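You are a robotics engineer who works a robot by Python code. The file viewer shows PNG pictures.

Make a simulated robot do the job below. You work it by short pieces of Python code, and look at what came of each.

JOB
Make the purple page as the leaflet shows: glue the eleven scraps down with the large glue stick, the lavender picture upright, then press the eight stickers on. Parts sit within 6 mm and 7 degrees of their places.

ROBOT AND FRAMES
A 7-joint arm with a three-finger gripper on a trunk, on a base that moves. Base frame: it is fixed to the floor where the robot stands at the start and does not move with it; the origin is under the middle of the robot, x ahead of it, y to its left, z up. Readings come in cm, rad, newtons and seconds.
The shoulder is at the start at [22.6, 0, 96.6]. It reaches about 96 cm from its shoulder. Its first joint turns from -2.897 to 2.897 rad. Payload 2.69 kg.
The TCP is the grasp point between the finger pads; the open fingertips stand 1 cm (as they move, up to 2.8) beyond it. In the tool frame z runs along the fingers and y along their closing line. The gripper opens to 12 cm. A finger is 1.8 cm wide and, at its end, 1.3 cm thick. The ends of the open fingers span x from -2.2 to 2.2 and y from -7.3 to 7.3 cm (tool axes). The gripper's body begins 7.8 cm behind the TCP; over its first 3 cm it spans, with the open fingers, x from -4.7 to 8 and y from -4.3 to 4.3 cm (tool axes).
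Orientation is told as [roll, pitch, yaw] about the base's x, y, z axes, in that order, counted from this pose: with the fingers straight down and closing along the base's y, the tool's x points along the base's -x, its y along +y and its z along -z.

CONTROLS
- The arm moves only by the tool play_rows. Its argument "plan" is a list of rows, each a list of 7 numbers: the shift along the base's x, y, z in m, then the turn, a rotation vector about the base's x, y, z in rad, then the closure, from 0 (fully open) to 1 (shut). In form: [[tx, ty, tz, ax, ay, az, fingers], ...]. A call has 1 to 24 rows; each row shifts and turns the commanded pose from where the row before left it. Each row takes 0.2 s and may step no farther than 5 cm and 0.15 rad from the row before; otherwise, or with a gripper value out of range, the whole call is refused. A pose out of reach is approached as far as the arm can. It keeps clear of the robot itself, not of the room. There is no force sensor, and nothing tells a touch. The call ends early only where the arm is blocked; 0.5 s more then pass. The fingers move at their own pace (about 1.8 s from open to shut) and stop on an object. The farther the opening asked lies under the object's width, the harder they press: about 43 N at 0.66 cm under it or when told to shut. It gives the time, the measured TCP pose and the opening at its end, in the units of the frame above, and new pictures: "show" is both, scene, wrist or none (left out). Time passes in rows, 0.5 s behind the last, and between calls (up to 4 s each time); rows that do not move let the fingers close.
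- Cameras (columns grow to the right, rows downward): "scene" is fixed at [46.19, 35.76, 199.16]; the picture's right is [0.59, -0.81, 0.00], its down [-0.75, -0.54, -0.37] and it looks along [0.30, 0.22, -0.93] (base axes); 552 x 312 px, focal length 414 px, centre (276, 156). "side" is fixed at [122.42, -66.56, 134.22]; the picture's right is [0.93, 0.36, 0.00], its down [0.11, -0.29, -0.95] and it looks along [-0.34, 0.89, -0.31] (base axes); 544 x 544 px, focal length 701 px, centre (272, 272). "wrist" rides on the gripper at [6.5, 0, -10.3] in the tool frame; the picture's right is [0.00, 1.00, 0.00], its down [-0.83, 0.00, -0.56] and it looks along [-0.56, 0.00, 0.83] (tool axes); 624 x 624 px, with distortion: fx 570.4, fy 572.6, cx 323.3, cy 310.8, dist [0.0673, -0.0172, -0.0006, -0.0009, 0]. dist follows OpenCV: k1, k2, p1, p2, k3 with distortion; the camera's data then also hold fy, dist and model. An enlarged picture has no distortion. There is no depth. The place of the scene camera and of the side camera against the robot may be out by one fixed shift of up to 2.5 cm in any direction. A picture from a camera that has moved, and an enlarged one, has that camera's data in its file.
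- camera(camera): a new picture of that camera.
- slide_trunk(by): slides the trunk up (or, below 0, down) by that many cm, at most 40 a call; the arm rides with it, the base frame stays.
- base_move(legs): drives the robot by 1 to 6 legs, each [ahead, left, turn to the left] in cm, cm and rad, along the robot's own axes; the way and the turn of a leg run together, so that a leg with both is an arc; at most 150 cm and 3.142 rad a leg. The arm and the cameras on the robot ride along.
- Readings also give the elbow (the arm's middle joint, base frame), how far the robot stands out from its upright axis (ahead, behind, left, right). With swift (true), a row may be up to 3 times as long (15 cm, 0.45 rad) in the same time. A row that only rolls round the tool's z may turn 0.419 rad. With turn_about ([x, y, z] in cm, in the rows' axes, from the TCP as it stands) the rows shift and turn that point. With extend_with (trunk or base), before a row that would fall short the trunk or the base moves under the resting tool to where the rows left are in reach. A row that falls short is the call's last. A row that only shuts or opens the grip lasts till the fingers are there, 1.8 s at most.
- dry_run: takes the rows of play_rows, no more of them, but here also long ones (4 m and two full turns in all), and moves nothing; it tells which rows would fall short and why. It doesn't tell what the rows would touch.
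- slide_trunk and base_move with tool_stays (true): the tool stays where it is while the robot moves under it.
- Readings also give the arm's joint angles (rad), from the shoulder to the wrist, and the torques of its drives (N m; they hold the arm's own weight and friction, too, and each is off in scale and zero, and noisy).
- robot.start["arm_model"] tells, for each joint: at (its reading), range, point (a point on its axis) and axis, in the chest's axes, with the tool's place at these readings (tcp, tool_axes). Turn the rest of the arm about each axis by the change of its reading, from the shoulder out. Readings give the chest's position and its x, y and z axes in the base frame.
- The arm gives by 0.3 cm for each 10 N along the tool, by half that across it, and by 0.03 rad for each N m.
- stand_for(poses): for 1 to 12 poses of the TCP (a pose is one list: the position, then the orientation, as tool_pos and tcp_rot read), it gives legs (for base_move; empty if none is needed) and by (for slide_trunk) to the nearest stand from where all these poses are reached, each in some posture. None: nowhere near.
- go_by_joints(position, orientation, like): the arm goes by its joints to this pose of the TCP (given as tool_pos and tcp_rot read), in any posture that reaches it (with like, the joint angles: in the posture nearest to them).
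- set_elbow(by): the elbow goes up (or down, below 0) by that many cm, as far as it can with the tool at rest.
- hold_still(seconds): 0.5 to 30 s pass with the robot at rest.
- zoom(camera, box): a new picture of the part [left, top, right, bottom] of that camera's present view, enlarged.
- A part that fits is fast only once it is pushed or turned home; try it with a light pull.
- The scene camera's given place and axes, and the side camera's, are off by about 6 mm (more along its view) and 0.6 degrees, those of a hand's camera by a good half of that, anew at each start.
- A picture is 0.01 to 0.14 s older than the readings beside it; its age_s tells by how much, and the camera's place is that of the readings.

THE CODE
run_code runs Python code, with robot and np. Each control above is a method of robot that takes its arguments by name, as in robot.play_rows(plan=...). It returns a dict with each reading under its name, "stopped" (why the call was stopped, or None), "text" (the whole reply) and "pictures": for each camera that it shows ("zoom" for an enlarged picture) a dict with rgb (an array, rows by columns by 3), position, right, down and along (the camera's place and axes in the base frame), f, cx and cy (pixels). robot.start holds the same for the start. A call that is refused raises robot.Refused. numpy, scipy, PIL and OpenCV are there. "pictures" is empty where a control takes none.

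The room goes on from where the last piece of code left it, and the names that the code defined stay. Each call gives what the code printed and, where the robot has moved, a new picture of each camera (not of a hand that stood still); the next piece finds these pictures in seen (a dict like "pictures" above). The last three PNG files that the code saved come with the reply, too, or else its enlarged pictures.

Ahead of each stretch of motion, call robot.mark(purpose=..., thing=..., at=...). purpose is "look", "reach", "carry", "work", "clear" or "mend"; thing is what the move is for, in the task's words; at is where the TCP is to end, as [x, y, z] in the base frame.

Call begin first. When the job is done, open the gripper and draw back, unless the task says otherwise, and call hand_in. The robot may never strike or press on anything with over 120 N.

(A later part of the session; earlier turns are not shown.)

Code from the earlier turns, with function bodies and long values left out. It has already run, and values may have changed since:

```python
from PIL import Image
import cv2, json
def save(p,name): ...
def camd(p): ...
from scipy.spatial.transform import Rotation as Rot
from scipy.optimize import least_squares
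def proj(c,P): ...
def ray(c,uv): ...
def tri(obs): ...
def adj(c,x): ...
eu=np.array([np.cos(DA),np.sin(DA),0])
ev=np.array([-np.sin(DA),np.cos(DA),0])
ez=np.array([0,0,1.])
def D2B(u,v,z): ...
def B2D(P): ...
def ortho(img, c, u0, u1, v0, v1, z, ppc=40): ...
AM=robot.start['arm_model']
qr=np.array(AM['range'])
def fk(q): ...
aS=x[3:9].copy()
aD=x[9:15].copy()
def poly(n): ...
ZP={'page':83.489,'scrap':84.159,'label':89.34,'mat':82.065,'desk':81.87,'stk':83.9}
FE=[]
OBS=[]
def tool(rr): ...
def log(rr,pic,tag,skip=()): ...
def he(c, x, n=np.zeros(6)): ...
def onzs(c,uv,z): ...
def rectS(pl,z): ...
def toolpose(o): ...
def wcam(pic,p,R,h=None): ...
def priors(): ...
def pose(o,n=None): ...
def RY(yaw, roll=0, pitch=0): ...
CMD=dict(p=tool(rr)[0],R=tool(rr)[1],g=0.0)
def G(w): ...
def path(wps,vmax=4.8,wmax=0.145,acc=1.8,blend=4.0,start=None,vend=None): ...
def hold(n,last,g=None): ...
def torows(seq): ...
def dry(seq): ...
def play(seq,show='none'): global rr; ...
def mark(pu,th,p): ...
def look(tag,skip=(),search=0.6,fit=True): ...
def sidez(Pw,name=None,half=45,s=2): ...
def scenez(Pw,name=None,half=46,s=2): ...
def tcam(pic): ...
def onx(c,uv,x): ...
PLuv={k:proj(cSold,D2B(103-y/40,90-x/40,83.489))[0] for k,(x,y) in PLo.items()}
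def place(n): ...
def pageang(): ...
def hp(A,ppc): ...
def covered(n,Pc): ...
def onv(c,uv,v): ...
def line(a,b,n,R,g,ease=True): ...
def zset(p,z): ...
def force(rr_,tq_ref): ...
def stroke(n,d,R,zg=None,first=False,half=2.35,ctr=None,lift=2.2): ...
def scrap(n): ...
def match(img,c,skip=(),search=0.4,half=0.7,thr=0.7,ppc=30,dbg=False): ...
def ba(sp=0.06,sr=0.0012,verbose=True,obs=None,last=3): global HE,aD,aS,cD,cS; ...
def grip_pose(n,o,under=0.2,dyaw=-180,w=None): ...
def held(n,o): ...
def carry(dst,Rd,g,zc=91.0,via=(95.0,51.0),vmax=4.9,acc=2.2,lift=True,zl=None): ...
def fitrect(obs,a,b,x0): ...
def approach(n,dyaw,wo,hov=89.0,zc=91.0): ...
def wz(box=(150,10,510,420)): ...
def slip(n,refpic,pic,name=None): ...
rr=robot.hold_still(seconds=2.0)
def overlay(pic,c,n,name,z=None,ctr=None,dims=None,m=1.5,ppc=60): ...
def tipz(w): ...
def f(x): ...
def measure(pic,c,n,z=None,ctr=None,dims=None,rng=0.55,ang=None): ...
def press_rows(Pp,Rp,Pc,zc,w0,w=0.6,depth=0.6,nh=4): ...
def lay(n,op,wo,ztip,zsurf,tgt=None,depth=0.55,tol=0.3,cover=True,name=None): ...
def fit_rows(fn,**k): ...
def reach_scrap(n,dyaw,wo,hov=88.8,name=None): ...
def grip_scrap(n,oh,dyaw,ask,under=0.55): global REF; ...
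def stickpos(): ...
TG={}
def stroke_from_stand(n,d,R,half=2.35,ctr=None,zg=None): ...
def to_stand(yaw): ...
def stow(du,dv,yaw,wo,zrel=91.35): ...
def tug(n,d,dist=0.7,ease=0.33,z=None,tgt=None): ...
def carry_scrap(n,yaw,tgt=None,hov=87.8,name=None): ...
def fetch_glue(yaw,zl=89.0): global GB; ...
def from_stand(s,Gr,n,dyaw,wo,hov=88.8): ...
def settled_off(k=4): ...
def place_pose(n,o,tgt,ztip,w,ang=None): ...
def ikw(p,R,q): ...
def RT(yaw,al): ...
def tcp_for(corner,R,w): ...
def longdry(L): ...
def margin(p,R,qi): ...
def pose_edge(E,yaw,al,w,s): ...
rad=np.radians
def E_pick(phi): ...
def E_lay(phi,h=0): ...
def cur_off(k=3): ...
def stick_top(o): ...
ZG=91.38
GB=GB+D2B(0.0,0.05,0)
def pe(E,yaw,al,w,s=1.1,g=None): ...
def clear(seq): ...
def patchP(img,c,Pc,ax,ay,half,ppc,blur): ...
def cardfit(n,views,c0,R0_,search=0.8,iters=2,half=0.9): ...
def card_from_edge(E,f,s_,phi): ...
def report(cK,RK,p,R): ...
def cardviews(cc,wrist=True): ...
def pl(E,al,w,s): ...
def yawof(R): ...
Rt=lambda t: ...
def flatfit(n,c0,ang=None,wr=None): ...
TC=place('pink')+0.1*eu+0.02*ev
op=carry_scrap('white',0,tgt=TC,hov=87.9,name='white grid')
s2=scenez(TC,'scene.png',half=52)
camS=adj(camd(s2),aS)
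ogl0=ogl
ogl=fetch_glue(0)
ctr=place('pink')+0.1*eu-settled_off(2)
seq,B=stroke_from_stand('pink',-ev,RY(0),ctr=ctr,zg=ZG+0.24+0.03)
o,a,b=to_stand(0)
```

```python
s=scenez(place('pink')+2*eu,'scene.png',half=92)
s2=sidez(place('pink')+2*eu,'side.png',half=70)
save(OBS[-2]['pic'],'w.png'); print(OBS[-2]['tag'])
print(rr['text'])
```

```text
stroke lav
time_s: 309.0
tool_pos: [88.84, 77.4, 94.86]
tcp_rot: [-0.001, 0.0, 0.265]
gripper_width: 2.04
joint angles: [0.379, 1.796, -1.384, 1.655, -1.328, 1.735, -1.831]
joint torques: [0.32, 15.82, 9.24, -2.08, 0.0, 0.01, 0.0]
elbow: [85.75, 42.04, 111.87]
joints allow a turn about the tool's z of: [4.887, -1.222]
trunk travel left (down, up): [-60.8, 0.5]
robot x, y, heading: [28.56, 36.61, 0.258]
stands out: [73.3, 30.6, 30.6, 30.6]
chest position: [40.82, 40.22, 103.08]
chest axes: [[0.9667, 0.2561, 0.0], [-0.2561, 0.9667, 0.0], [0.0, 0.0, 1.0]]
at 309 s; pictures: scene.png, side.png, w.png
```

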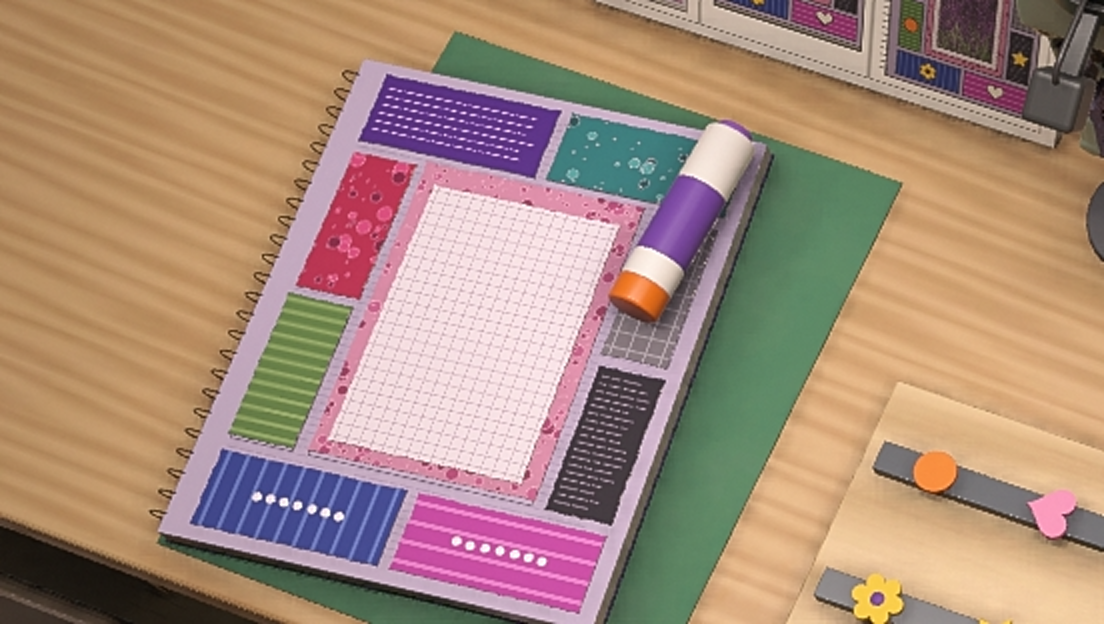

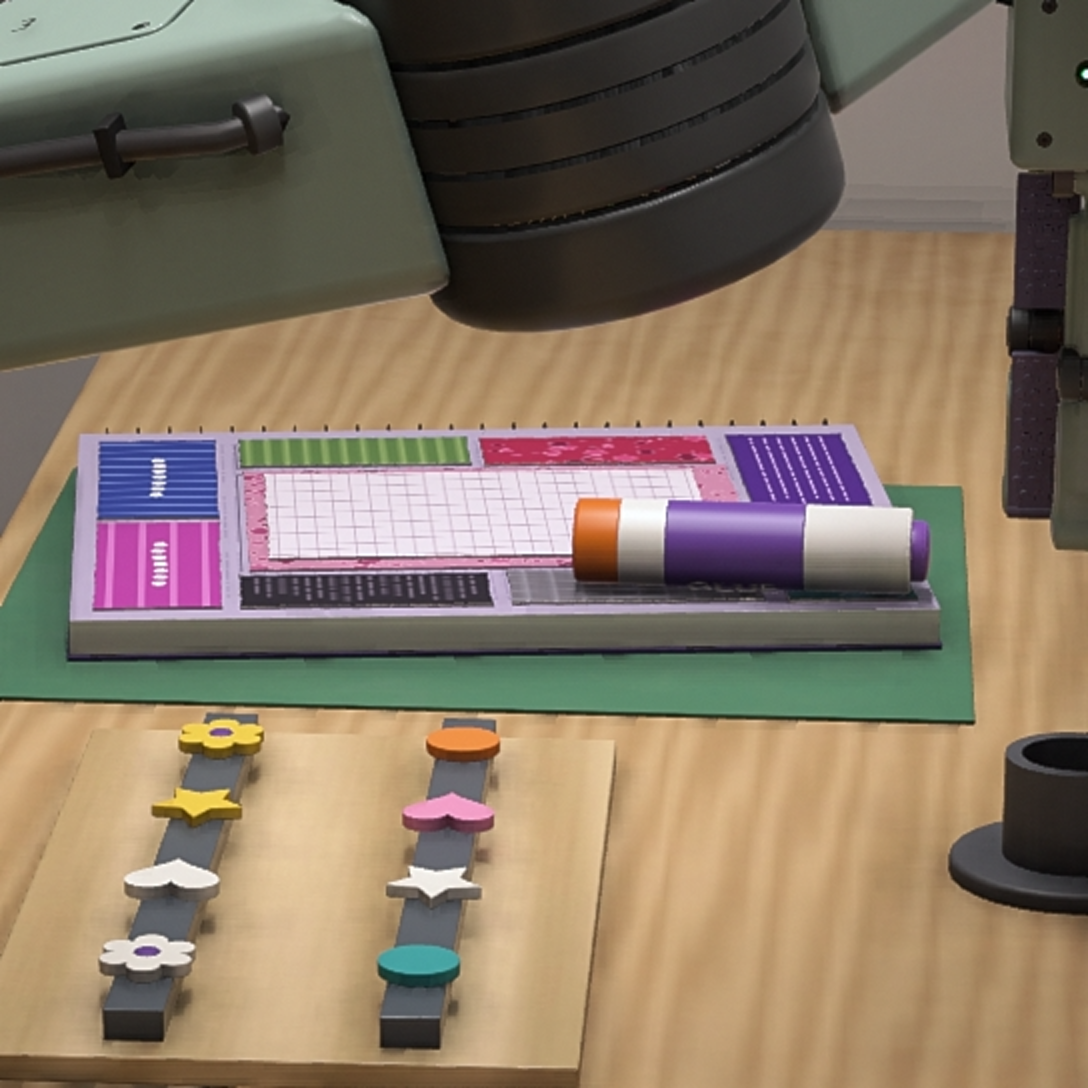

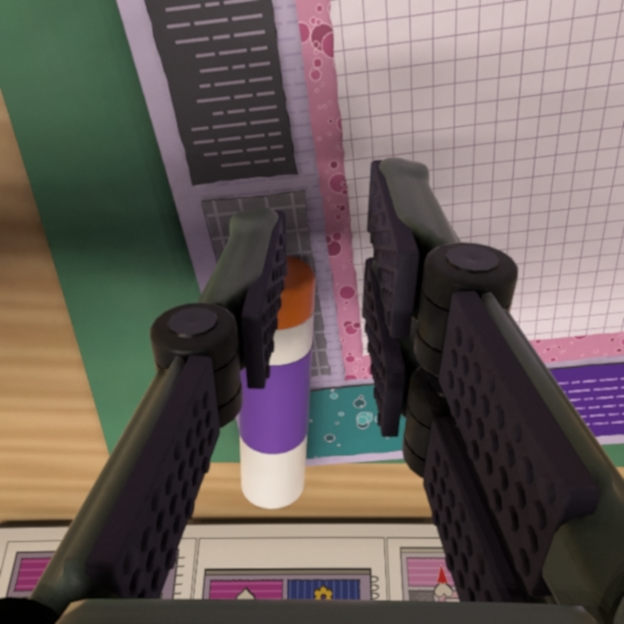

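```python
from collections import Counter
print(Counter((n,zp) for n,zp,uv in FE))
print(PLuv.keys())
def mosaic_at(pts,half=46):
    out=[]
    for P in pts:
        z=scenez(P,None,half=half); out.append((z,adj(camd(z),aS)))
    return out
def orthoM(views,u0,u1,v0,v1,z,ppc):
    acc=None
    for pic,cam in views:
        im=ortho(pic['rgb'],cam,u0,u1,v0,v1,z,ppc).astype(np.float32); m=ortho(np.full_like(pic['rgb'],255),cam,u0,u1,v0,v1,z,ppc)[:,:,:1]>=255
        acc=(im*m,m*1.0) if acc is None else (acc[0]+im*m,acc[1]+m)
    return (acc[0]/np.maximum(acc[1],1)).astype(np.uint8)
VP=mosaic_at([D2B(u,v,83.6) for u in (76,84,92,100) for v in (73,87)])
im=orthoM(VP,70,106,62,98,ZP['page']+0.1,30); Image.fromarray(im).save('o.png')
```

```text
Counter({('page', 'page'): 152, ('white', 'scrap'): 56, ('pink', 'scrap'): 53, ('lav', 'scrap'): 48, ('purple', 'scrap'): 33, ('black', 'scrap'): 20, ('teal', 'scrap'): 20, ('grey', 'scrap'): 18, ('label', 'label'): 18, ('red', 'scrap'): 17, ('green', 'scrap'): 4, ('blue', 'scrap'): 4, ('magenta', 'scrap'): 4, ('orange', 'stk'): 1, ('pheart', 'stk'): 1, ('wstar', 'stk'): 1, ('tealdot', 'stk'): 1, ('yflower', 'stk'): 1, ('ystar', 'stk'): 1, ('wheart', 'stk'): 1, ('wflower', 'stk'): 1})
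dict_keys(['purple', 'teal', 'red', 'green', 'grey', 'black', 'blue', 'magenta', 'pink'])
at 309 s; pictures: o.png
```

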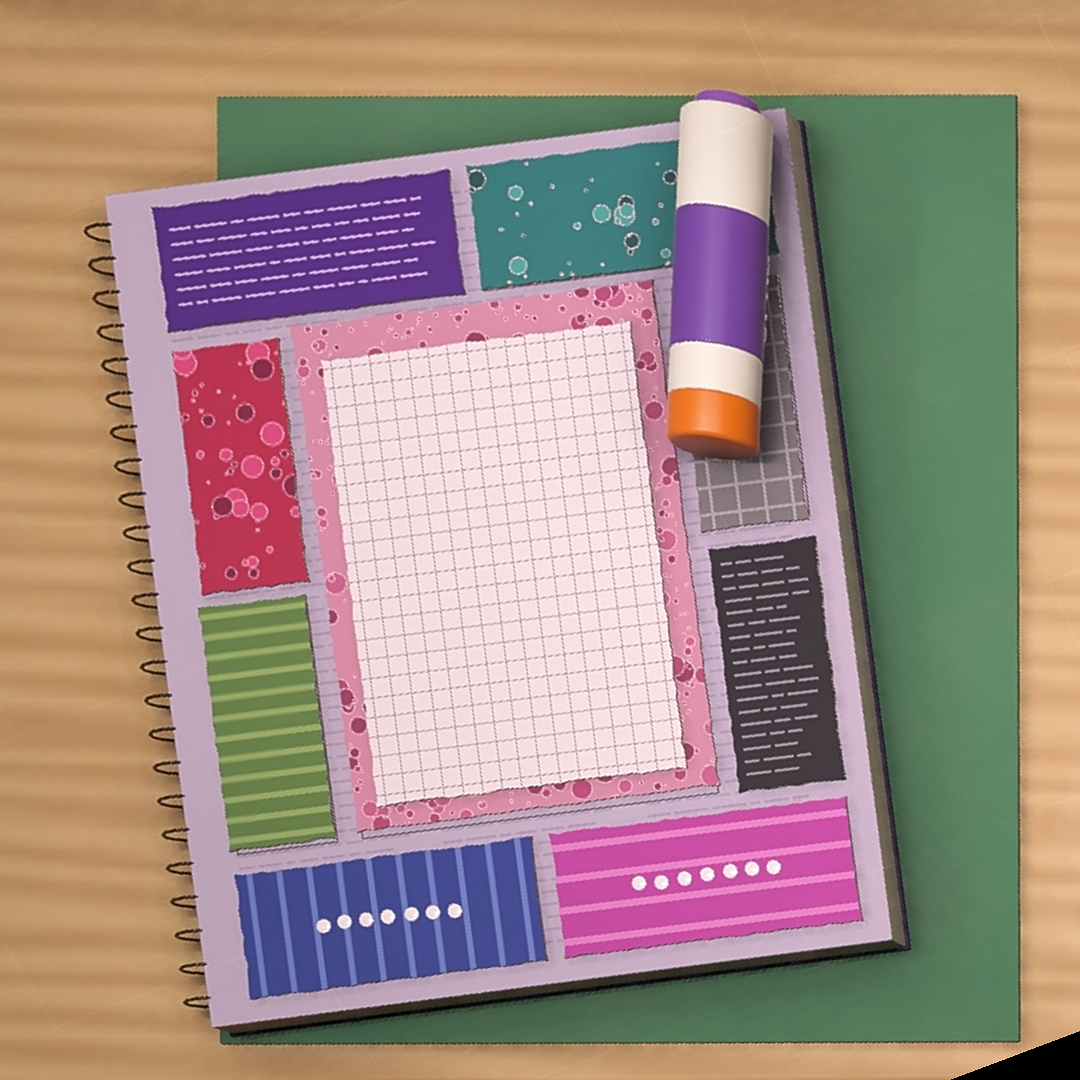

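```python
if 'place0' not in globals(): place0=place; pageang0=pageang; PA0=pageang()
C0=place0('pink').copy()
TP=dict(d=D2B(-0.3,3.5,0),a=7.3)
def place(n): return C0+TP['d']+Rot.from_euler('z',np.radians(TP['a'])).apply(place0(n)-C0)
def pageang(): return PA0+TP['a']
def covered(n,Pc): return n=='page'
def fitpage(pic,cam,it=3):
    for k in range(it):
        m=measure(pic,cam,'white',z=ZP['page']+0.24,ctr=B2D(place('pink')),rng=0.45)
        o_=Rot.from_euler('z',np.radians(TP['a'])).apply([0.02,0.04,0])
        TP['d']=TP['d']+D2B(m[0]-o_[0],m[1]-o_[1],0); TP['a']+=m[2]+0.1
    print('page shift',B2D(TP['d']),'turn',TP['a'])
zz=scenez(D2B(87.2,81.2,83.7),None,half=62); cz=adj(camd(zz),aS); fitpage(zz,cz)
zz=scenez(D2B(87.2,81.2,83.7),None,half=92); cz=adj(camd(zz),aS)
for n in ['purple','red','green','black','blue','magenta']: measure(zz,cz,n,rng=0.25)
measure(zz,cz,'pink',rng=0.4)
# the stick
sA=scenez(D2B(95.5,73.5,85),'scene.png',half=36); sB=sidez(D2B(95.5,73.5,85),'side.png',half=36)
cA=adj(camd(sA),aS); cB=adj(camd(sB),aD)
Image.fromarray(ortho(sA['rgb'],cA,87,104,69,78,83.67+1.41,60)).save('o.png')
```

```text
white off: du -0.01 dv -0.06 cm, -0.3 deg (inliers 92/96)
white off: du 0.01 dv 0.04 cm, -0.1 deg (inliers 94/96)
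white off: du 0.01 dv 0.04 cm, -0.1 deg (inliers 94/96)
page shift [-0.324  3.402  0.   ] turn 7.139541684003451
purple off: du 0.02 dv -0.11 cm, 0.1 deg (inliers 54/54)
red off: du -0.01 dv -0.15 cm, -0.3 deg (inliers 46/46)
green off: du 0.19 dv 0.01 cm, -0.3 deg (inliers 36/46)
black off: du -0.04 dv -0.05 cm, -0.2 deg (inliers 46/46)
blue off: du 0.01 dv -0.01 cm, 0.1 deg (inliers 54/54)
magenta off: du 0.02 dv -0.03 cm, -0.0 deg (inliers 53/54)
pink off: du 0.07 dv -0.13 cm, 0.2 deg (inliers 31/85)
at 309 s; pictures: scene.png, side.png, o.png
```

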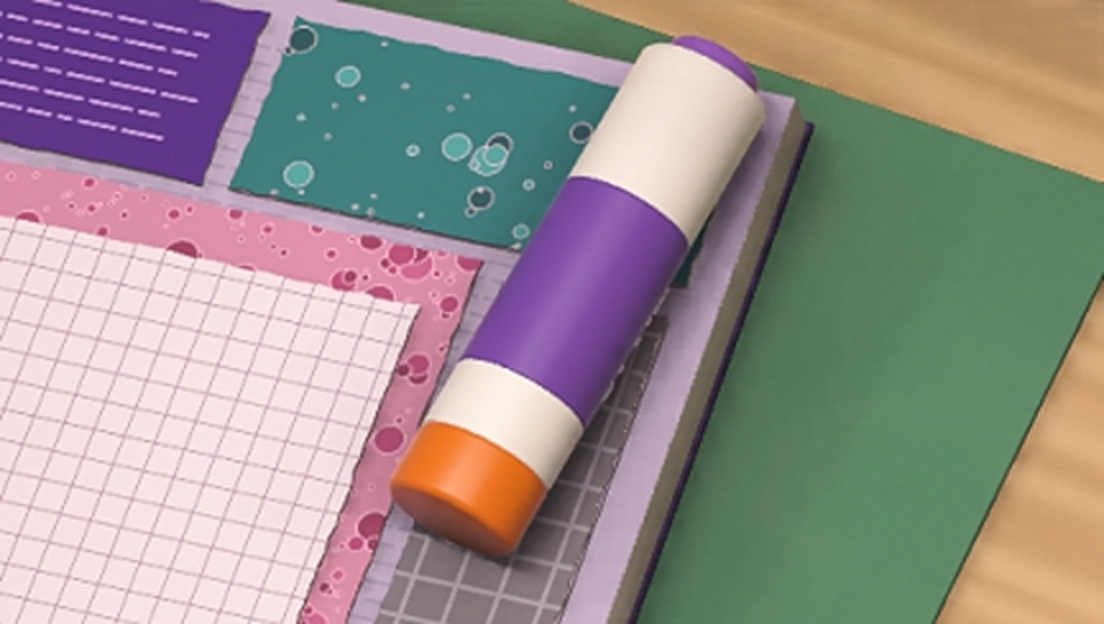

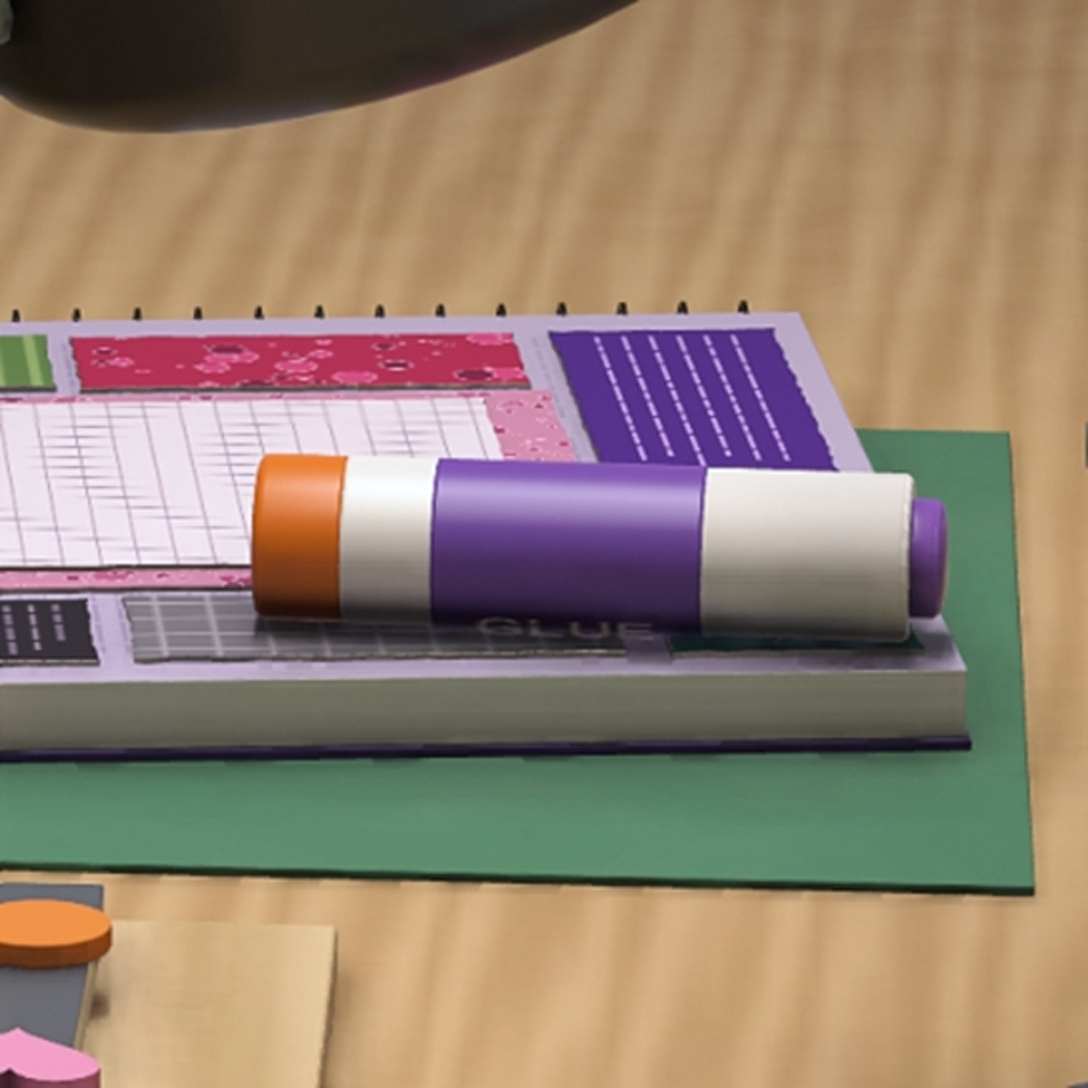

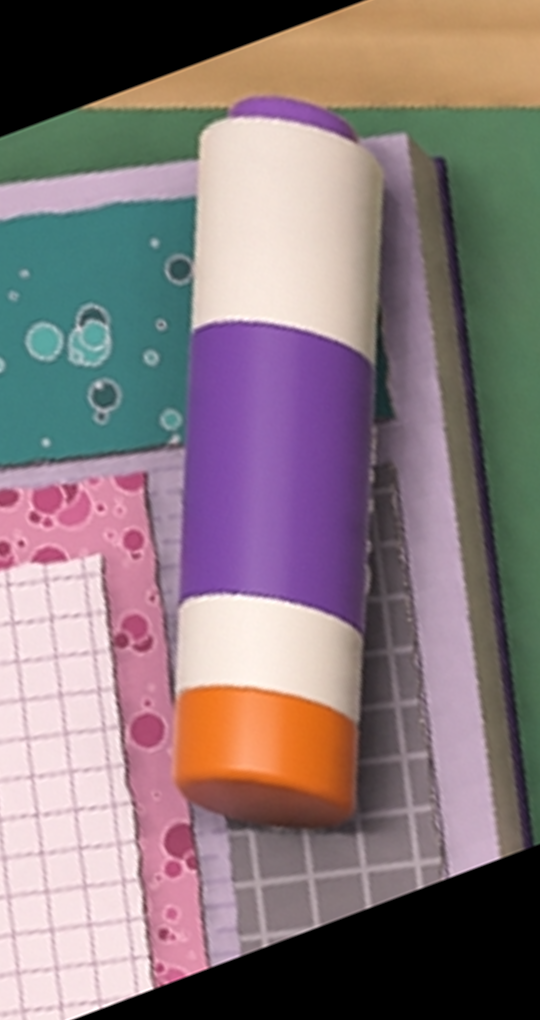

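```python
print([ (j['range']) for j in AM['joints']] if 'joints' in AM else AM.keys())
CH=np.array(rr['chest position'],float); CA=np.array(rr['chest axes'],float).T
qn=np.array(rr['joint angles']); p,R,pts,ax=fk(qn)
print('tcp',B2D(CH+CA@p),B2D(np.array(rr['tool_pos'])))
for i in range(7): print(i+1,B2D(CH+CA@pts[i]).round(1),B2D(CA@ax[i]).round(2))
# stick ends from both cameras
capE=tri([(cA,(452/2,520/2)),(cB,(256/2,536/2))]); tipE=tri([(cA,(716/2,68/2)),(cB,(944/2,559/2))]); print(B2D(capE),B2D(tipE),np.linalg.norm(capE-tipE))
for pxs in [(256,536),(944,559),(910,557)]:
    d=ray(cB,np.array(pxs)/2)[0]; t=(73.4-cB['pos']@ev)/(d@ev); print(B2D(cB['pos']+t*d))
```

```text
dict_keys(['at', 'range', 'point', 'axis', 'slides', 'tcp', 'tool_axes'])
tcp [106.12   51.211  94.876] [106.115  51.214  94.86 ]
1 [ 60.   27.9 113.1] [ 0.  0. -1.]
2 [ 60.   27.9 103.1] [-0.38 -0.93  0.  ]
3 [ 69.7  24.  105.5] [ 0.9  -0.37  0.22]
4 [ 93.7  18.  111.8] [-0.27 -0.09  0.96]
5 [ 99.9  27.9 114.5] [0.26 0.95 0.16]
6 [106.1  51.3 118.4] [-0.97  0.26 -0.  ]
7 [106.1  51.2 111.4] [ 0. -0. -1.]
[90.613 73.53  85.101] [101.958  73.113  85.041] 11.35276706110291
[90.585 73.4   85.122]
[102.038  73.4    84.997]
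[101.475  73.4    85.018]
at 309 s; pictures: none, as the robot has not moved
```

```python
print(qr)
AL=80.
dS=(tipE-capE); dS[2]=0; dS/=np.linalg.norm(dS)
def Rgrip(d,al=AL):
    z=np.cos(rad(al))*d-np.sin(rad(al))*ez; x=-np.sin(rad(al))*d-np.cos(rad(al))*ez; return np.column_stack([x,np.cross(z,x),z])
def RH(h,t=90-AL):
    hh=np.cos(rad(h))*eu+np.sin(rad(h))*ev; z=np.cos(rad(t))*hh-np.sin(rad(t))*ez; x=np.sin(rad(t))*hh+np.cos(rad(t))*ez; return np.column_stack([x,np.cross(z,x),z])
def simu(seq,q,every=3):
    for i,(p,R,g) in enumerate(seq):
        q1,e=ikw(p,R,q); dq=np.abs(q1-q).max(); q=q1; _,_,pts,_=fk(q); P=B2D(CH+pts@CA.T)
        if i%every==0 or i==len(seq)-1 or e>0.3: print(i,B2D(p).round(1),'q',q.round(2),'e %.2f dq %.2f'%(e,dq),'elb',P[3].round(0),'wr',P[5].round(0))
    return q
Rg=Rgrip(dS); Cg=zset(tipE-8.2*dS,85.08)
sax=(Cg[2]-(83.80+3.14))/(-np.sin(rad(AL)))   # depth of the stick's axis along tool z
Pg=Cg-sax*Rg[:,2]; print('Pg',B2D(Pg),sax)
s1=path([(zset(Pg,91.5),Rg,G(4.6)),(Pg,Rg,G(4.6))]); q=simu(s1,qn,4)
for h in (30,60):
    print('h',h)
    Cw=place('pink'); s2=path([(zset(Pg,93),Rg,1),(zset(Cw,97)-sax*RH(h)[:,2],RH(h),1),(zset(Cw,92.3)-sax*RH(h)[:,2],RH(h),1)],start=s1[-1],wmax=0.12); q2=simu(s2,q)
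    for h2 in (0,45):
        print(' h2',h2)
        s3=path([(zset(s2[-1][0],99),RH(h),1),(zset(GB,99)-sax*RH(h2)[:,2],RH(h2),1),(zset(GB,91.6)-sax*RH(h2)[:,2],RH(h2),1)],start=s2[-1]); q3=simu(s3,q2,4)
```

```text
[[-2.862  2.862]
 [-1.152  2.164]
 [-2.566  2.566]
 [ 0.035  2.566]
 [-2.862  2.862]
 [-2.007  2.007]
 [-3.002  3.002]]
Pg [93.436 73.426 86.94 ] 1.8886934981074852
0 [105.6  52.4  94.9] q [ 0.36  1.8  -1.39  1.66 -1.33  1.73 -1.81] e 0.00 dq 0.03 elb [ 94.  19. 112.] wr [105.  52. 118.]
4 [97.2 66.9 92.5] q [ 0.01  1.83 -1.48  1.67 -1.42  1.65 -1.45] e 0.00 dq 0.11 elb [ 95.  31. 113.] wr [ 94.  67. 116.]
8 [93.4 73.4 86.9] q [-0.19  1.78 -1.59  1.62 -1.53  1.58 -1.31] e 0.00 dq 0.01 elb [ 94.  38. 111.] wr [ 89.  74. 110.]
h 30
0 [93.4 73.4 88. ] q [-0.19  1.8  -1.58  1.61 -1.51  1.6  -1.31] e 0.00 dq 0.01 elb [ 94.  38. 111.] wr [ 89.  74. 111.]
3 [92.9 73.9 93.3] q [-0.14  1.84 -1.48  1.64 -1.46  1.58 -1.19] e 0.00 dq 0.10 elb [ 94.  36. 113.] wr [ 89.  72. 116.]
6 [91.9 74.8 93.8] q [-0.03  1.79 -1.41  1.79 -1.54  1.41 -0.85] e 0.00 dq 0.12 elb [ 95.  32. 111.] wr [ 89.  68. 116.]
9 [90.9 75.6 94.4] q [ 0.05  1.74 -1.38  1.95 -1.71  1.26 -0.46] e 0.00 dq 0.14 elb [ 96.  29. 110.] wr [ 87.  64. 114.]
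12 [89.8 76.5 95. ] q [ 0.09  1.66 -1.38  2.1  -1.99  1.2  -0.02] e 0.00 dq 0.15 elb [ 96.  28. 107.] wr [ 83.  62. 112.]
15 [88.8 77.4 95.5] q [ 0.06  1.56 -1.39  2.22 -2.33  1.29  0.42] e 0.00 dq 0.14 elb [ 96.  29. 103.] wr [ 79.  61. 109.]
18 [87.8 78.3 96.1] q [-0.04  1.45 -1.42  2.27 -2.67  1.48  0.8 ] e 0.00 dq 0.12 elb [96. 32. 99.] wr [ 75.  61. 106.]
21 [86.8 79.1 96.7] q [-0.17  1.55 -1.55  2.25 -2.85  1.67  1.28] e 0.00 dq 0.24 elb [ 95.  37. 102.] wr [ 70.  64. 103.]
24 [85.7 80.  97.2] q [-0.35  1.68 -1.67  2.16 -2.85  1.89  1.74] e 0.00 dq 0.12 elb [ 92.  43. 107.] wr [ 66.  68. 102.]
27 [85.5 80.2 92.6] q [-0.42  1.71 -1.83  2.11 -2.85  1.91  1.95] e 0.00 dq 0.02 elb [ 91.  46. 107.] wr [65. 69. 97.]
 h2 0
0 [85.5 80.2 93.7] q [-0.42  1.72 -1.81  2.12 -2.84  1.91  1.94] e 0.00 dq 0.02 elb [ 91.  45. 108.] wr [65. 69. 98.]
4 [91.7 70.8 99.1] q [-0.17  1.82 -1.68  2.29 -2.7   2.    1.93] e 0.00 dq 0.09 elb [ 94.  37. 112.] wr [ 70.  63. 103.]
8 [101.8  55.2  99.3] q [ 0.25  1.9  -1.69  2.43 -2.66  1.97  2.01] e 0.00 dq 0.11 elb [ 94.  23. 114.] wr [ 79.  54. 103.]
12 [104.3  51.4  91.9] q [ 0.27  1.82 -1.92  2.41 -2.83  1.97  2.11] e 0.00 dq 0.02 elb [ 95.  21. 111.] wr [81. 51. 96.]
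 h2 45
0 [85.5 80.2 93.7] q [-0.42  1.72 -1.81  2.12 -2.84  1.91  1.94] e 0.00 dq 0.02 elb [ 91.  45. 108.] wr [65. 69. 98.]
4 [91.9 70.3 99.1] q [ 0.04  1.83 -1.67  2.43 -2.83  1.69  1.85] e 0.00 dq 0.19 elb [ 95.  30. 112.] wr [ 73.  57. 103.]
6 [97.  62.3 99.2] q [ 0.41  2.15 -1.72  2.56 -2.85  1.28  2.1 ] e 0.97 dq 0.24 elb [ 89.  19. 122.] wr [ 79.  48. 104.]
7 [99.6 58.3 99.2] q [ 0.64  1.14 -1.38  2.56 -2.85  1.27  1.01] e 1.21 dq 1.09 elb [88. 11. 89.] wr [ 83.  43. 104.]
8 [102.2  54.2  99.3] q [ 0.84  1.17 -1.43  2.56 -2.78  1.06  0.97] e 0.22 dq 0.21 elb [85.  5. 89.] wr [ 85.  39. 103.]
12 [104.8  50.1  91.9] q [ 1.11  1.08 -1.67  2.49 -2.82  0.73  0.82] e 0.00 dq 0.02 elb [77.  1. 86.] wr [88. 34. 96.]
h 60
0 [93.4 73.4 88. ] q [-0.19  1.8  -1.58  1.61 -1.51  1.6  -1.31] e 0.00 dq 0.01 elb [ 94.  38. 111.] wr [ 89.  74. 111.]
3 [92.9 73.9 93.3] q [-0.14  1.83 -1.47  1.62 -1.44  1.59 -1.21] e 0.00 dq 0.09 elb [ 94.  36. 113.] wr [ 90.  72. 117.]
6 [91.8 74.8 94. ] q [-0.03  1.76 -1.39  1.73 -1.45  1.41 -0.94] e 0.00 dq 0.09 elb [ 95.  32. 110.] wr [ 91.  67. 116.]
9 [90.7 75.7 94.6] q [ 0.08  1.67 -1.34  1.88 -1.55  1.22 -0.62] e 0.00 dq 0.11 elb [ 96.  28. 107.] wr [ 91.  63. 115.]
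12 [89.7 76.6 95.3] q [ 0.15  1.57 -1.33  2.03 -1.77  1.06 -0.24] e 0.00 dq 0.14 elb [ 96.  26. 104.] wr [ 88.  60. 112.]
15 [88.6 77.5 95.9] q [ 0.17  1.42 -1.33  2.18 -2.14  1.02  0.2 ] e 0.00 dq 0.15 elb [96. 25. 98.] wr [ 85.  58. 109.]
18 [87.5 78.4 96.6] q [ 0.12  1.21 -1.33  2.29 -2.57  1.13  0.58] e 0.00 dq 0.15 elb [94. 27. 91.] wr [ 81.  58. 105.]
21 [86.4 79.3 97.2] q [ 0.04  1.79 -1.64  2.33 -2.85  1.15  1.64] e 1.86 dq 0.66 elb [ 95.  30. 111.] wr [ 76.  59. 104.]
22 [86.2 79.5 95.8] q [-0.13  2.15 -1.89  2.32 -2.85  1.18  2.13] e 2.96 dq 0.49 elb [ 90.  35. 122.] wr [ 73.  60. 102.]
23 [86.2 79.5 93.3] q [-0.19  2.15 -1.95  2.31 -2.85  1.21  2.16] e 4.08 dq 0.07 elb [ 90.  37. 122.] wr [ 73.  61. 101.]
24 [86.2 79.5 92.6] q [-0.22  2.15 -1.97  2.31 -2.85  1.22  2.18] e 4.40 dq 0.02 elb [ 89.  37. 122.] wr [ 73.  61. 100.]
 h2 0
0 [86.2 79.5 93.7] q [-0.19  2.15 -1.94  2.31 -2.85  1.2   2.16] e 3.93 dq 0.03 elb [ 90.  37. 122.] wr [ 73.  61. 101.]
1 [86.2 79.5 96.4] q [-0.11  2.15 -1.87  2.32 -2.85  1.17  2.12] e 2.64 dq 0.07 elb [ 90.  35. 122.] wr [ 74.  60. 103.]
2 [87.3 77.8 98.9] q [-0.03  2.15 -1.82  2.36 -2.85  1.2   2.1 ] e 0.94 dq 0.08 elb [ 90.  32. 122.] wr [ 74.  59. 104.]
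4 [92.1 70.3 99.1] q [ 0.06  2.15 -1.8   2.45 -2.77  1.44  2.14] e 0.00 dq 0.12 elb [ 91.  29. 122.] wr [ 74.  55. 103.]
8 [101.8  55.2  99.3] q [ 0.26  2.15 -1.79  2.46 -2.56  1.76  2.21] e 0.00 dq 0.06 elb [ 90.  23. 122.] wr [ 79.  52. 103.]
12 [104.3  51.4  91.9] q [ 0.18  2.02 -2.03  2.41 -2.67  1.89  2.33] e 0.00 dq 0.02 elb [ 93.  25. 117.] wr [81. 51. 96.]
 h2 45
0 [86.2 79.5 93.7] q [-0.19  2.15 -1.94  2.31 -2.85  1.2   2.16] e 3.93 dq 0.03 elb [ 90.  37. 122.] wr [ 73.  61. 101.]
1 [86.2 79.5 96.5] q [-0.11  2.15 -1.87  2.32 -2.85  1.17  2.12] e 2.64 dq 0.07 elb [ 90.  34. 122.] wr [ 74.  60. 103.]
2 [87.4 77.7 98.9] q [ 0.05  2.   -1.71  2.36 -2.85  1.17  1.91] e 1.64 dq 0.20 elb [ 93.  30. 118.] wr [ 75.  58. 105.]
3 [89.8 73.8 99.1] q [ 0.22  1.67 -1.54  2.43 -2.85  1.2   1.55] e 1.75 dq 0.36 elb [ 96.  23. 107.] wr [ 77.  54. 105.]
4 [92.3 69.9 99.1] q [ 0.34  1.27 -1.41  2.48 -2.85  1.23  1.13] e 1.37 dq 0.42 elb [94. 19. 93.] wr [ 80.  51. 105.]
5 [94.8 65.9 99.2] q [ 0.42  0.94 -1.31  2.52 -2.85  1.25  0.79] e 0.41 dq 0.34 elb [88. 19. 83.] wr [ 81.  47. 104.]
8 [102.3  54.1  99.3] q [ 0.84  0.92 -1.32  2.54 -2.62  1.06  0.63] e 0.00 dq 0.13 elb [82.  8. 82.] wr [ 87.  37. 103.]
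12 [104.8  50.1  91.9] q [ 1.13  0.81 -1.59  2.49 -2.66  0.84  0.46] e 0.00 dq 0.03 elb [74.  6. 78.] wr [88. 34. 96.]
at 309 s; pictures: none, as the robot has not moved
```

```python
AL=78.; Rg=Rgrip(dS,AL); t_=90-AL
low=2.8*np.sin(rad(AL))+2.2*np.cos(rad(AL)); LG=8.2; Cg=zset(tipE-LG*dS,85.08)
sax=(Cg[2]-(83.78+low))/(-np.sin(rad(AL))); Pg=Cg-sax*Rg[:,2]; print('Pg',B2D(Pg),sax)
def PS(C,h): R=RH(h,t_); return (C-sax*R[:,2],R)
s1=path([(zset(Pg,91.5),Rg,G(4.6)),(Pg,Rg,G(4.6))]); q=simu(s1,qn,8)
Cw=place('pink'); h=125; h2=90
s2=path([(zset(Pg,94),Rg,1),(*PS(zset(Cw,98),h),1),(*PS(zset(Cw,92.0),h),1)],start=s1[-1],wmax=0.12); q2=simu(s2,q)
SP=stickpos()
s3=path([(*PS(zset(Cw,99),h),1),(*PS(zset(SP,99),h2),1),(*PS(zset(SP,91.5),h2),1)],start=s2[-1]); q3=simu(s3,q2,2)
cl,al_,bl_,angl=scrap('lav'); Rl=RY(-90+angl)
rv=Rot.from_matrix(Rl@RH(h2,t_).T).as_rotvec(); Rt=lambda t: Rot.from_rotvec(rv*t).as_matrix()@RH(h2,t_)
s4=path([(*PS(zset(SP,99),h2),1),(D2B(110,38,98),Rt(0.5),1),(D2B(116,26,93),Rt(0.88),1),(zset(cl,88),Rl,1)],start=s3[-1]); q4=simu(s4,q3,2)
wp=[s1[len(s1)//2],s1[-1]]+s2[3::4]+[s2[-1]]+s3[2::3]+[s3[-1]]+s4[2::3]+[s4[-1]]
print(len(wp)); print(robot.dry_run(plan=torows([(a,b,0.5) for a,b,c in wp]))['text'])
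```

```text
Pg [93.361 73.429 86.976] 1.9385816623495071
0 [105.6  52.4  94.9] q [ 0.36  1.8  -1.39  1.66 -1.33  1.73 -1.8 ] e 0.00 dq 0.03 elb [ 94.  19. 112.] wr [105.  52. 118.]
8 [93.4 73.4 87. ] q [-0.19  1.79 -1.6   1.64 -1.55  1.58 -1.29] e 0.00 dq 0.01 elb [ 94.  38. 111.] wr [ 88.  74. 110.]
0 [93.4 73.4 88. ] q [-0.19  1.81 -1.59  1.63 -1.54  1.6  -1.29] e 0.00 dq 0.01 elb [ 94.  38. 111.] wr [ 88.  74. 111.]
3 [92.9 73.9 94.4] q [-0.17  1.84 -1.47  1.55 -1.4   1.65 -1.31] e 0.00 dq 0.05 elb [ 94.  37. 113.] wr [ 91.  73. 118.]
6 [92.  75.1 95.2] q [-0.12  1.74 -1.37  1.5  -1.27  1.57 -1.23] e 0.00 dq 0.04 elb [ 95.  35. 110.] wr [ 96.  70. 118.]
9 [91.  76.3 96.1] q [-0.06  1.62 -1.28  1.5  -1.16  1.46 -1.14] e 0.00 dq 0.04 elb [ 96.  33. 106.] wr [100.  68. 116.]
12 [90.  77.5 96.9] q [ 0.    1.47 -1.22  1.54 -1.07  1.31 -1.04] e 0.00 dq 0.05 elb [ 96.  31. 101.] wr [102.  65. 112.]
15 [89.  78.7 97.8] q [ 0.06  1.3  -1.19  1.62 -1.02  1.12 -0.94] e 0.00 dq 0.07 elb [95. 29. 95.] wr [103.  62. 107.]
18 [88.2 79.6 95.5] q [ 0.1   1.12 -1.21  1.7  -1.03  0.95 -0.91] e 0.00 dq 0.06 elb [93. 28. 89.] wr [101.  61. 100.]
20 [88.2 79.6 92.4] q [ 0.11  1.07 -1.24  1.69 -1.04  0.95 -0.96] e 0.00 dq 0.01 elb [92. 27. 87.] wr [101.  61.  97.]
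0 [88.2 79.6 93.5] q [ 0.11  1.09 -1.23  1.69 -1.04  0.95 -0.94] e 0.00 dq 0.02 elb [93. 27. 87.] wr [101.  61.  98.]
2 [89.2 78.  99.1] q [ 0.14  1.17 -1.18  1.73 -1.01  0.95 -0.84] e 0.00 dq 0.06 elb [94. 26. 90.] wr [102.  59. 104.]
4 [93.9 70.  99.4] q [ 0.39  1.14 -1.19  1.88 -1.05  0.93 -0.76] e 0.00 dq 0.13 elb [92. 18. 89.] wr [103.  49. 104.]
6 [98.8 61.8 99.4] q [ 0.62  1.11 -1.19  1.96 -1.07  0.96 -0.73] e 0.00 dq 0.11 elb [88. 11. 88.] wr [104.  39. 104.]
8 [103.7  53.5  99.4] q [ 0.81  1.08 -1.17  1.97 -1.08  1.   -0.73] e 0.00 dq 0.09 elb [85.  7. 87.] wr [106.  31. 104.]
10 [106.1  49.4  95.1] q [ 0.92  1.   -1.22  1.95 -1.11  1.02 -0.81] e 0.00 dq 0.08 elb [81.  5. 85.] wr [106.  26. 100.]
12 [106.1  49.4  91.9] q [ 0.94  0.94 -1.27  1.94 -1.14  1.03 -0.86] e 0.00 dq 0.01 elb [80.  6. 83.] wr [106.  26.  97.]
0 [106.1  49.4  93. ] q [ 0.93  0.96 -1.25  1.94 -1.13  1.03 -0.84] e 0.00 dq 0.02 elb [80.  6. 83.] wr [106.  26.  98.]
2 [106.4  48.6  98.8] q [ 0.9   1.08 -1.16  1.94 -1.08  1.04 -0.74] e 0.00 dq 0.08 elb [83.  4. 88.] wr [106.  26. 104.]
4 [107.9  44.1  98.8] q [ 0.91  1.29 -1.15  1.86 -1.08  1.22 -0.68] e 0.00 dq 0.10 elb [84.  2. 95.] wr [108.  24. 111.]
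6 [109.6  39.3  98.1] q [ 0.91  1.47 -1.17  1.77 -1.1   1.39 -0.67] e 0.00 dq 0.09 elb [ 84.   1. 101.] wr [109.  23. 115.]
8 [112.4  33.2  96. ] q [ 0.89  1.6  -1.25  1.64 -1.18  1.55 -0.75] e 0.00 dq 0.08 elb [ 85.   2. 105.] wr [112.  22. 117.]
10 [115.6  26.7  93.1] q [ 0.85  1.7  -1.37  1.5  -1.31  1.66 -0.85] e 0.00 dq 0.07 elb [ 86.   3. 108.] wr [116.  22. 116.]
12 [117.3  22.4  88.5] q [ 0.83  1.7  -1.48  1.46 -1.44  1.66 -0.91] e 0.00 dq 0.05 elb [ 86.   4. 108.] wr [117.  22. 112.]
13 [117.4  22.   88. ] q [ 0.83  1.7  -1.5   1.46 -1.45  1.66 -0.91] e 0.00 dq 0.01 elb [ 86.   4. 108.] wr [117.  22. 112.]
18
every row is in reach
at 309 s; pictures: scene, wrist, side
```

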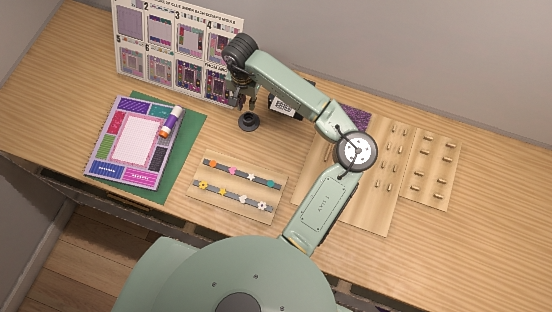

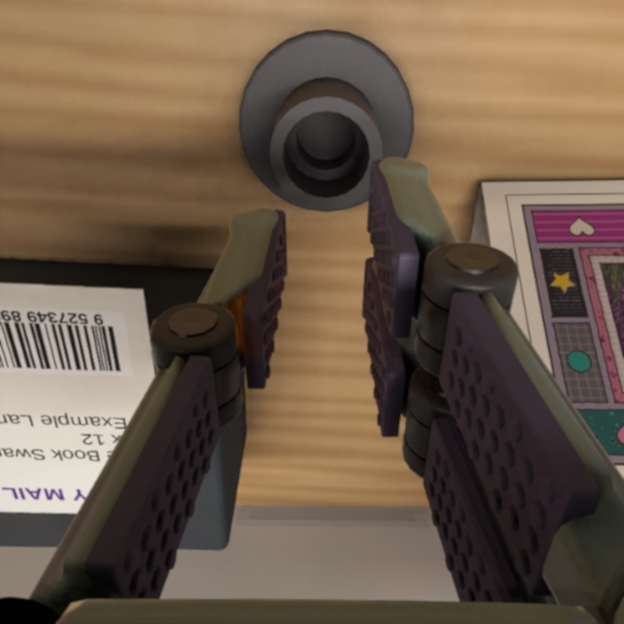

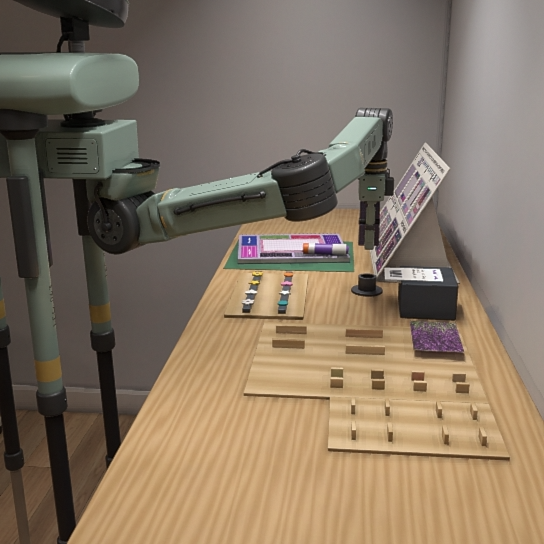

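```python
def elb(p,R,q,z):
    pc=CA.T@(p-CH); Rc=CA.T@R
    z0=(CH+CA@fk(q)[2][3])[2]
    for zz in np.linspace(z0,z,8):
        def f(x):
            a,b,pts,_=fk(x); return np.concatenate([(a-pc)*20,Rot.from_matrix(b@Rc.T).as_rotvec()*600,[(CH+CA@pts[3])[2]-zz]])
        q=least_squares(f,np.clip(q,qr[:,0]+.06,qr[:,1]-.06),bounds=(qr[:,0]+.05,qr[:,1]-.05)).x
    return q
for ze in (118,122):
    print('--- elbow',ze)
    qL=elb(zset(Pg,94),Rg,q,ze); print(qL.round(2))
    s2=path([(*PS(zset(Cw,98),h),1),(*PS(zset(Cw,92.0),h),1)],start=(zset(Pg,94),Rg,1),wmax=0.12); q2=simu(s2,qL,4)
    q3=simu(s3,q2,4); q4=simu(s4,q3,6)
print('--- raise at the hover')
s2a=path([(zset(Pg,94),Rg,1),(*PS(zset(Cw,100),h),1)],start=s1[-1],wmax=0.12); qa=simu(s2a,q,30)
qb=elb(*s2a[-1][:2],qa,112); s2b=path([(*PS(zset(Cw,92.0),h),1)],start=s2a[-1]); qb=simu(s2b,qb,4); q3=simu(s3,qb,4); q4=simu(s4,q3,3)
```

```text
--- elbow 118
[-0.2   2.   -1.64  1.58 -1.34  1.55 -1.35]
0 [93.3 73.5 94.1] q [-0.19  2.   -1.63  1.58 -1.33  1.54 -1.35] e 0.00 dq 0.01 elb [ 92.  37. 118.] wr [ 89.  73. 117.]
4 [92.1 75.  95.1] q [-0.11  1.88 -1.51  1.5  -1.15  1.46 -1.28] e 0.00 dq 0.05 elb [ 94.  35. 114.] wr [ 95.  71. 118.]
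8 [90.7 76.6 96.3] q [-0.01  1.71 -1.4   1.5  -0.98  1.31 -1.18] e 0.00 dq 0.05 elb [ 96.  32. 109.] wr [101.  67. 115.]
12 [89.4 78.2 97.4] q [ 0.08  1.5  -1.34  1.59 -0.87  1.09 -1.06] e 0.00 dq 0.06 elb [ 96.  28. 101.] wr [103.  63. 109.]
16 [88.2 79.6 95.6] q [ 0.15  1.26 -1.35  1.7  -0.83  0.84 -1.02] e 0.00 dq 0.06 elb [95. 26. 93.] wr [101.  61. 100.]
18 [88.2 79.6 92.4] q [ 0.15  1.21 -1.39  1.69 -0.85  0.84 -1.07] e 0.00 dq 0.01 elb [94. 26. 91.] wr [101.  61.  97.]
0 [88.2 79.6 93.5] q [ 0.15  1.23 -1.38  1.69 -0.84  0.84 -1.05] e 0.00 dq 0.02 elb [94. 26. 92.] wr [101.  61.  98.]
4 [93.9 70.  99.4] q [ 0.45  1.31 -1.34  1.88 -0.84  0.79 -0.89] e 0.00 dq 0.13 elb [93. 16. 94.] wr [103.  49. 104.]
8 [103.7  53.5  99.4] q [ 0.88  1.27 -1.33  1.97 -0.85  0.83 -0.87] e 0.00 dq 0.09 elb [85.  3. 93.] wr [106.  31. 104.]
12 [106.1  49.4  91.9] q [ 1.    1.15 -1.44  1.94 -0.91  0.85 -1.  ] e 0.00 dq 0.01 elb [81.  2. 89.] wr [106.  26.  97.]
0 [106.1  49.4  93. ] q [ 0.99  1.16 -1.42  1.94 -0.9   0.85 -0.98] e 0.00 dq 0.02 elb [81.  2. 89.] wr [106.  26.  98.]
6 [109.6  39.3  98.1] q [ 0.98  1.67 -1.34  1.77 -0.9   1.22 -0.79] e 0.00 dq 0.09 elb [ 83.   0. 107.] wr [109.  23. 115.]
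12 [117.3  22.4  88.5] q [ 0.83  1.87 -1.67  1.46 -1.25  1.49 -0.95] e 0.00 dq 0.05 elb [ 86.   5. 113.] wr [117.  22. 112.]
13 [117.4  22.   88. ] q [ 0.83  1.87 -1.69  1.46 -1.26  1.49 -0.95] e 0.00 dq 0.01 elb [ 86.   5. 113.] wr [117.  22. 112.]
--- elbow 122
[-0.21  2.11 -1.76  1.58 -1.23  1.44 -1.38]
0 [93.3 73.5 94.1] q [-0.21  2.11 -1.75  1.58 -1.22  1.44 -1.38] e 0.00 dq 0.01 elb [ 90.  38. 121.] wr [ 89.  73. 117.]
4 [92.1 75.  95.1] q [-0.11  1.99 -1.63  1.5  -1.02  1.37 -1.34] e 0.00 dq 0.05 elb [ 92.  35. 117.] wr [ 95.  71. 118.]
8 [90.7 76.6 96.3] q [ 0.    1.82 -1.52  1.5  -0.84  1.23 -1.25] e 0.00 dq 0.05 elb [ 95.  31. 112.] wr [101.  67. 115.]
12 [89.4 78.2 97.4] q [ 0.1   1.61 -1.45  1.59 -0.7   1.   -1.16] e 0.00 dq 0.06 elb [ 96.  28. 105.] wr [103.  63. 109.]
16 [88.2 79.6 95.6] q [ 0.17  1.37 -1.46  1.7  -0.65  0.76 -1.14] e 0.00 dq 0.06 elb [95. 25. 96.] wr [101.  61. 100.]
18 [88.2 79.6 92.4] q [ 0.17  1.32 -1.49  1.69 -0.67  0.76 -1.19] e 0.00 dq 0.01 elb [95. 25. 94.] wr [101.  61.  97.]
0 [88.2 79.6 93.5] q [ 0.17  1.34 -1.48  1.69 -0.66  0.76 -1.17] e 0.00 dq 0.02 elb [95. 25. 95.] wr [101.  61.  98.]
4 [93.9 70.  99.4] q [ 0.47  1.43 -1.44  1.88 -0.64  0.7  -1.03] e 0.00 dq 0.13 elb [93. 15. 99.] wr [103.  49. 104.]
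8 [103.7  53.5  99.4] q [ 0.91  1.42 -1.43  1.97 -0.65  0.73 -1.02] e 0.00 dq 0.09 elb [85.  2. 98.] wr [106.  31. 104.]
12 [106.1  49.4  91.9] q [ 1.01  1.29 -1.55  1.94 -0.71  0.74 -1.14] e 0.00 dq 0.01 elb [81.  0. 93.] wr [106.  26.  97.]
0 [106.1  49.4  93. ] q [ 1.01  1.31 -1.53  1.94 -0.7   0.74 -1.13] e 0.00 dq 0.02 elb [81.  0. 94.] wr [106.  26.  98.]
6 [109.6  39.3  98.1] q [ 1.    1.83 -1.47  1.77 -0.72  1.1  -0.91] e 0.00 dq 0.09 elb [ 81.   0. 113.] wr [109.  23. 115.]
12 [117.3  22.4  88.5] q [ 0.81  2.   -1.83  1.46 -1.09  1.37 -1.  ] e 0.00 dq 0.05 elb [ 85.   6. 117.] wr [117.  22. 112.]
13 [117.4  22.   88. ] q [ 0.8   2.   -1.84  1.46 -1.11  1.37 -1.  ] e 0.00 dq 0.01 elb [ 85.   6. 117.] wr [117.  22. 112.]
--- raise at the hover
0 [93.4 73.4 88. ] q [-0.19  1.81 -1.59  1.63 -1.54  1.6  -1.29] e 0.00 dq 0.01 elb [ 94.  38. 111.] wr [ 88.  74. 111.]
18 [ 88.2  79.6 100.4] q [ 0.08  1.2  -1.16  1.7  -0.99  0.96 -0.84] e 0.00 dq 0.01 elb [94. 28. 91.] wr [101.  61. 105.]
0 [88.2 79.6 99.7] q [ 0.15  1.83 -1.76  1.7   0.17  0.68 -1.66] e 0.00 dq 0.01 elb [ 95.  26. 112.] wr [101.  61. 105.]
4 [88.2 79.6 92.4] q [ 0.13  1.7  -1.84  1.69  0.12  0.65 -1.76] e 0.00 dq 0.01 elb [ 96.  26. 107.] wr [101.  61.  97.]
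0 [88.2 79.6 93.5] q [ 0.14  1.72 -1.83  1.69  0.13  0.65 -1.74] e 0.00 dq 0.02 elb [ 96.  26. 108.] wr [101.  61.  98.]
4 [93.9 70.  99.4] q [ 0.46  1.84 -1.74  1.88  0.18  0.61 -1.69] e 0.00 dq 0.13 elb [ 93.  15. 112.] wr [103.  49. 104.]
8 [103.7  53.5  99.4] q [ 0.9   1.85 -1.73  1.97  0.19  0.63 -1.71] e 0.00 dq 0.09 elb [ 84.   3. 113.] wr [106.  31. 104.]
12 [106.1  49.4  91.9] q [ 0.95  1.73 -1.85  1.94  0.13  0.61 -1.82] e 0.00 dq 0.01 elb [ 83.   1. 108.] wr [106.  26.  97.]
0 [106.1  49.4  93. ] q [ 0.96  1.74 -1.83  1.94  0.14  0.61 -1.8 ] e 0.00 dq 0.02 elb [ 83.   1. 108.] wr [106.  26.  98.]
3 [107.1  46.5  99. ] q [ 0.99  2.02 -1.78  1.91  0.16  0.72 -1.63] e 0.00 dq 0.14 elb [ 81.   2. 118.] wr [107.  25. 108.]
6 [109.6  39.3  98.1] q [ 0.99  2.15 -1.75  1.77 -0.27  0.94 -1.25] e 0.00 dq 0.19 elb [ 79.   4. 122.] wr [109.  23. 115.]
9 [114.   29.9  94.6] q [ 0.88  2.15 -1.82  1.57 -0.67  1.2  -1.09] e 0.00 dq 0.12 elb [ 82.   6. 122.] wr [114.  22. 117.]
12 [117.3  22.4  88.5] q [ 0.75  2.13 -2.01  1.46 -0.92  1.26 -1.07] e 0.00 dq 0.05 elb [ 85.   9. 121.] wr [117.  22. 112.]
13 [117.4  22.   88. ] q [ 0.75  2.13 -2.02  1.46 -0.93  1.25 -1.07] e 0.00 dq 0.02 elb [ 85.   9. 121.] wr [117.  22. 112.]
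at 309 s; pictures: none, as the robot has not moved
```

```python
sax=(Cg[2]-(83.85+low))/(-np.sin(rad(AL))); Pg=Cg-sax*Rg[:,2]
offm=D2B(-0.04,-0.19,-0.1)
seq=path([(zset(Pg,92.0)-offm-0.15*(Pg-CMD['p'])*[1,1,0],Rg,G(4.8)),(zset(Pg,90.3)-offm,Rg,G(4.8))],acc=1.6)
if 'every row' not in dry(seq): raise RuntimeError
mark('mend','glue stick',Pg); play(seq)
o=look('over fallen stick',fit=False); p,R=pose(o); print(B2D(p),B2D(Pg),rr['elbow'])
im=o['pic']['rgb'].copy()
for sgn in(-1,1):
    side=np.cross(ez,dS); q_=proj(o['c'],np.array([tipE-t*dS+sgn*1.4*side for t in np.linspace(0.6,11.3,12)]))
    for x,y in q_: cv2.circle(im,(int(x),int(y)),2,(0,255,0),-1)
Image.fromarray(im).save('w.png'); s=sidez(Cg+[0,0,2],'side.png',half=40)
```

```text
9 rows: every row is in reach
t 311.3 at [93.341 73.495 90.37 ] err [-0.045 -0.125 -0.03 ] [-1. -1. -2.] w 4.77 q [-0.2   1.84 -1.57  1.62 -1.5   1.62 -1.3 ] stop None
over fallen stick matches 0
[93.282 73.533 90.308] [93.346 73.429 87.046] [80.05, 61.27, 112.77]
at 311 s; pictures: scene, wrist, side, w.png, side.png
```

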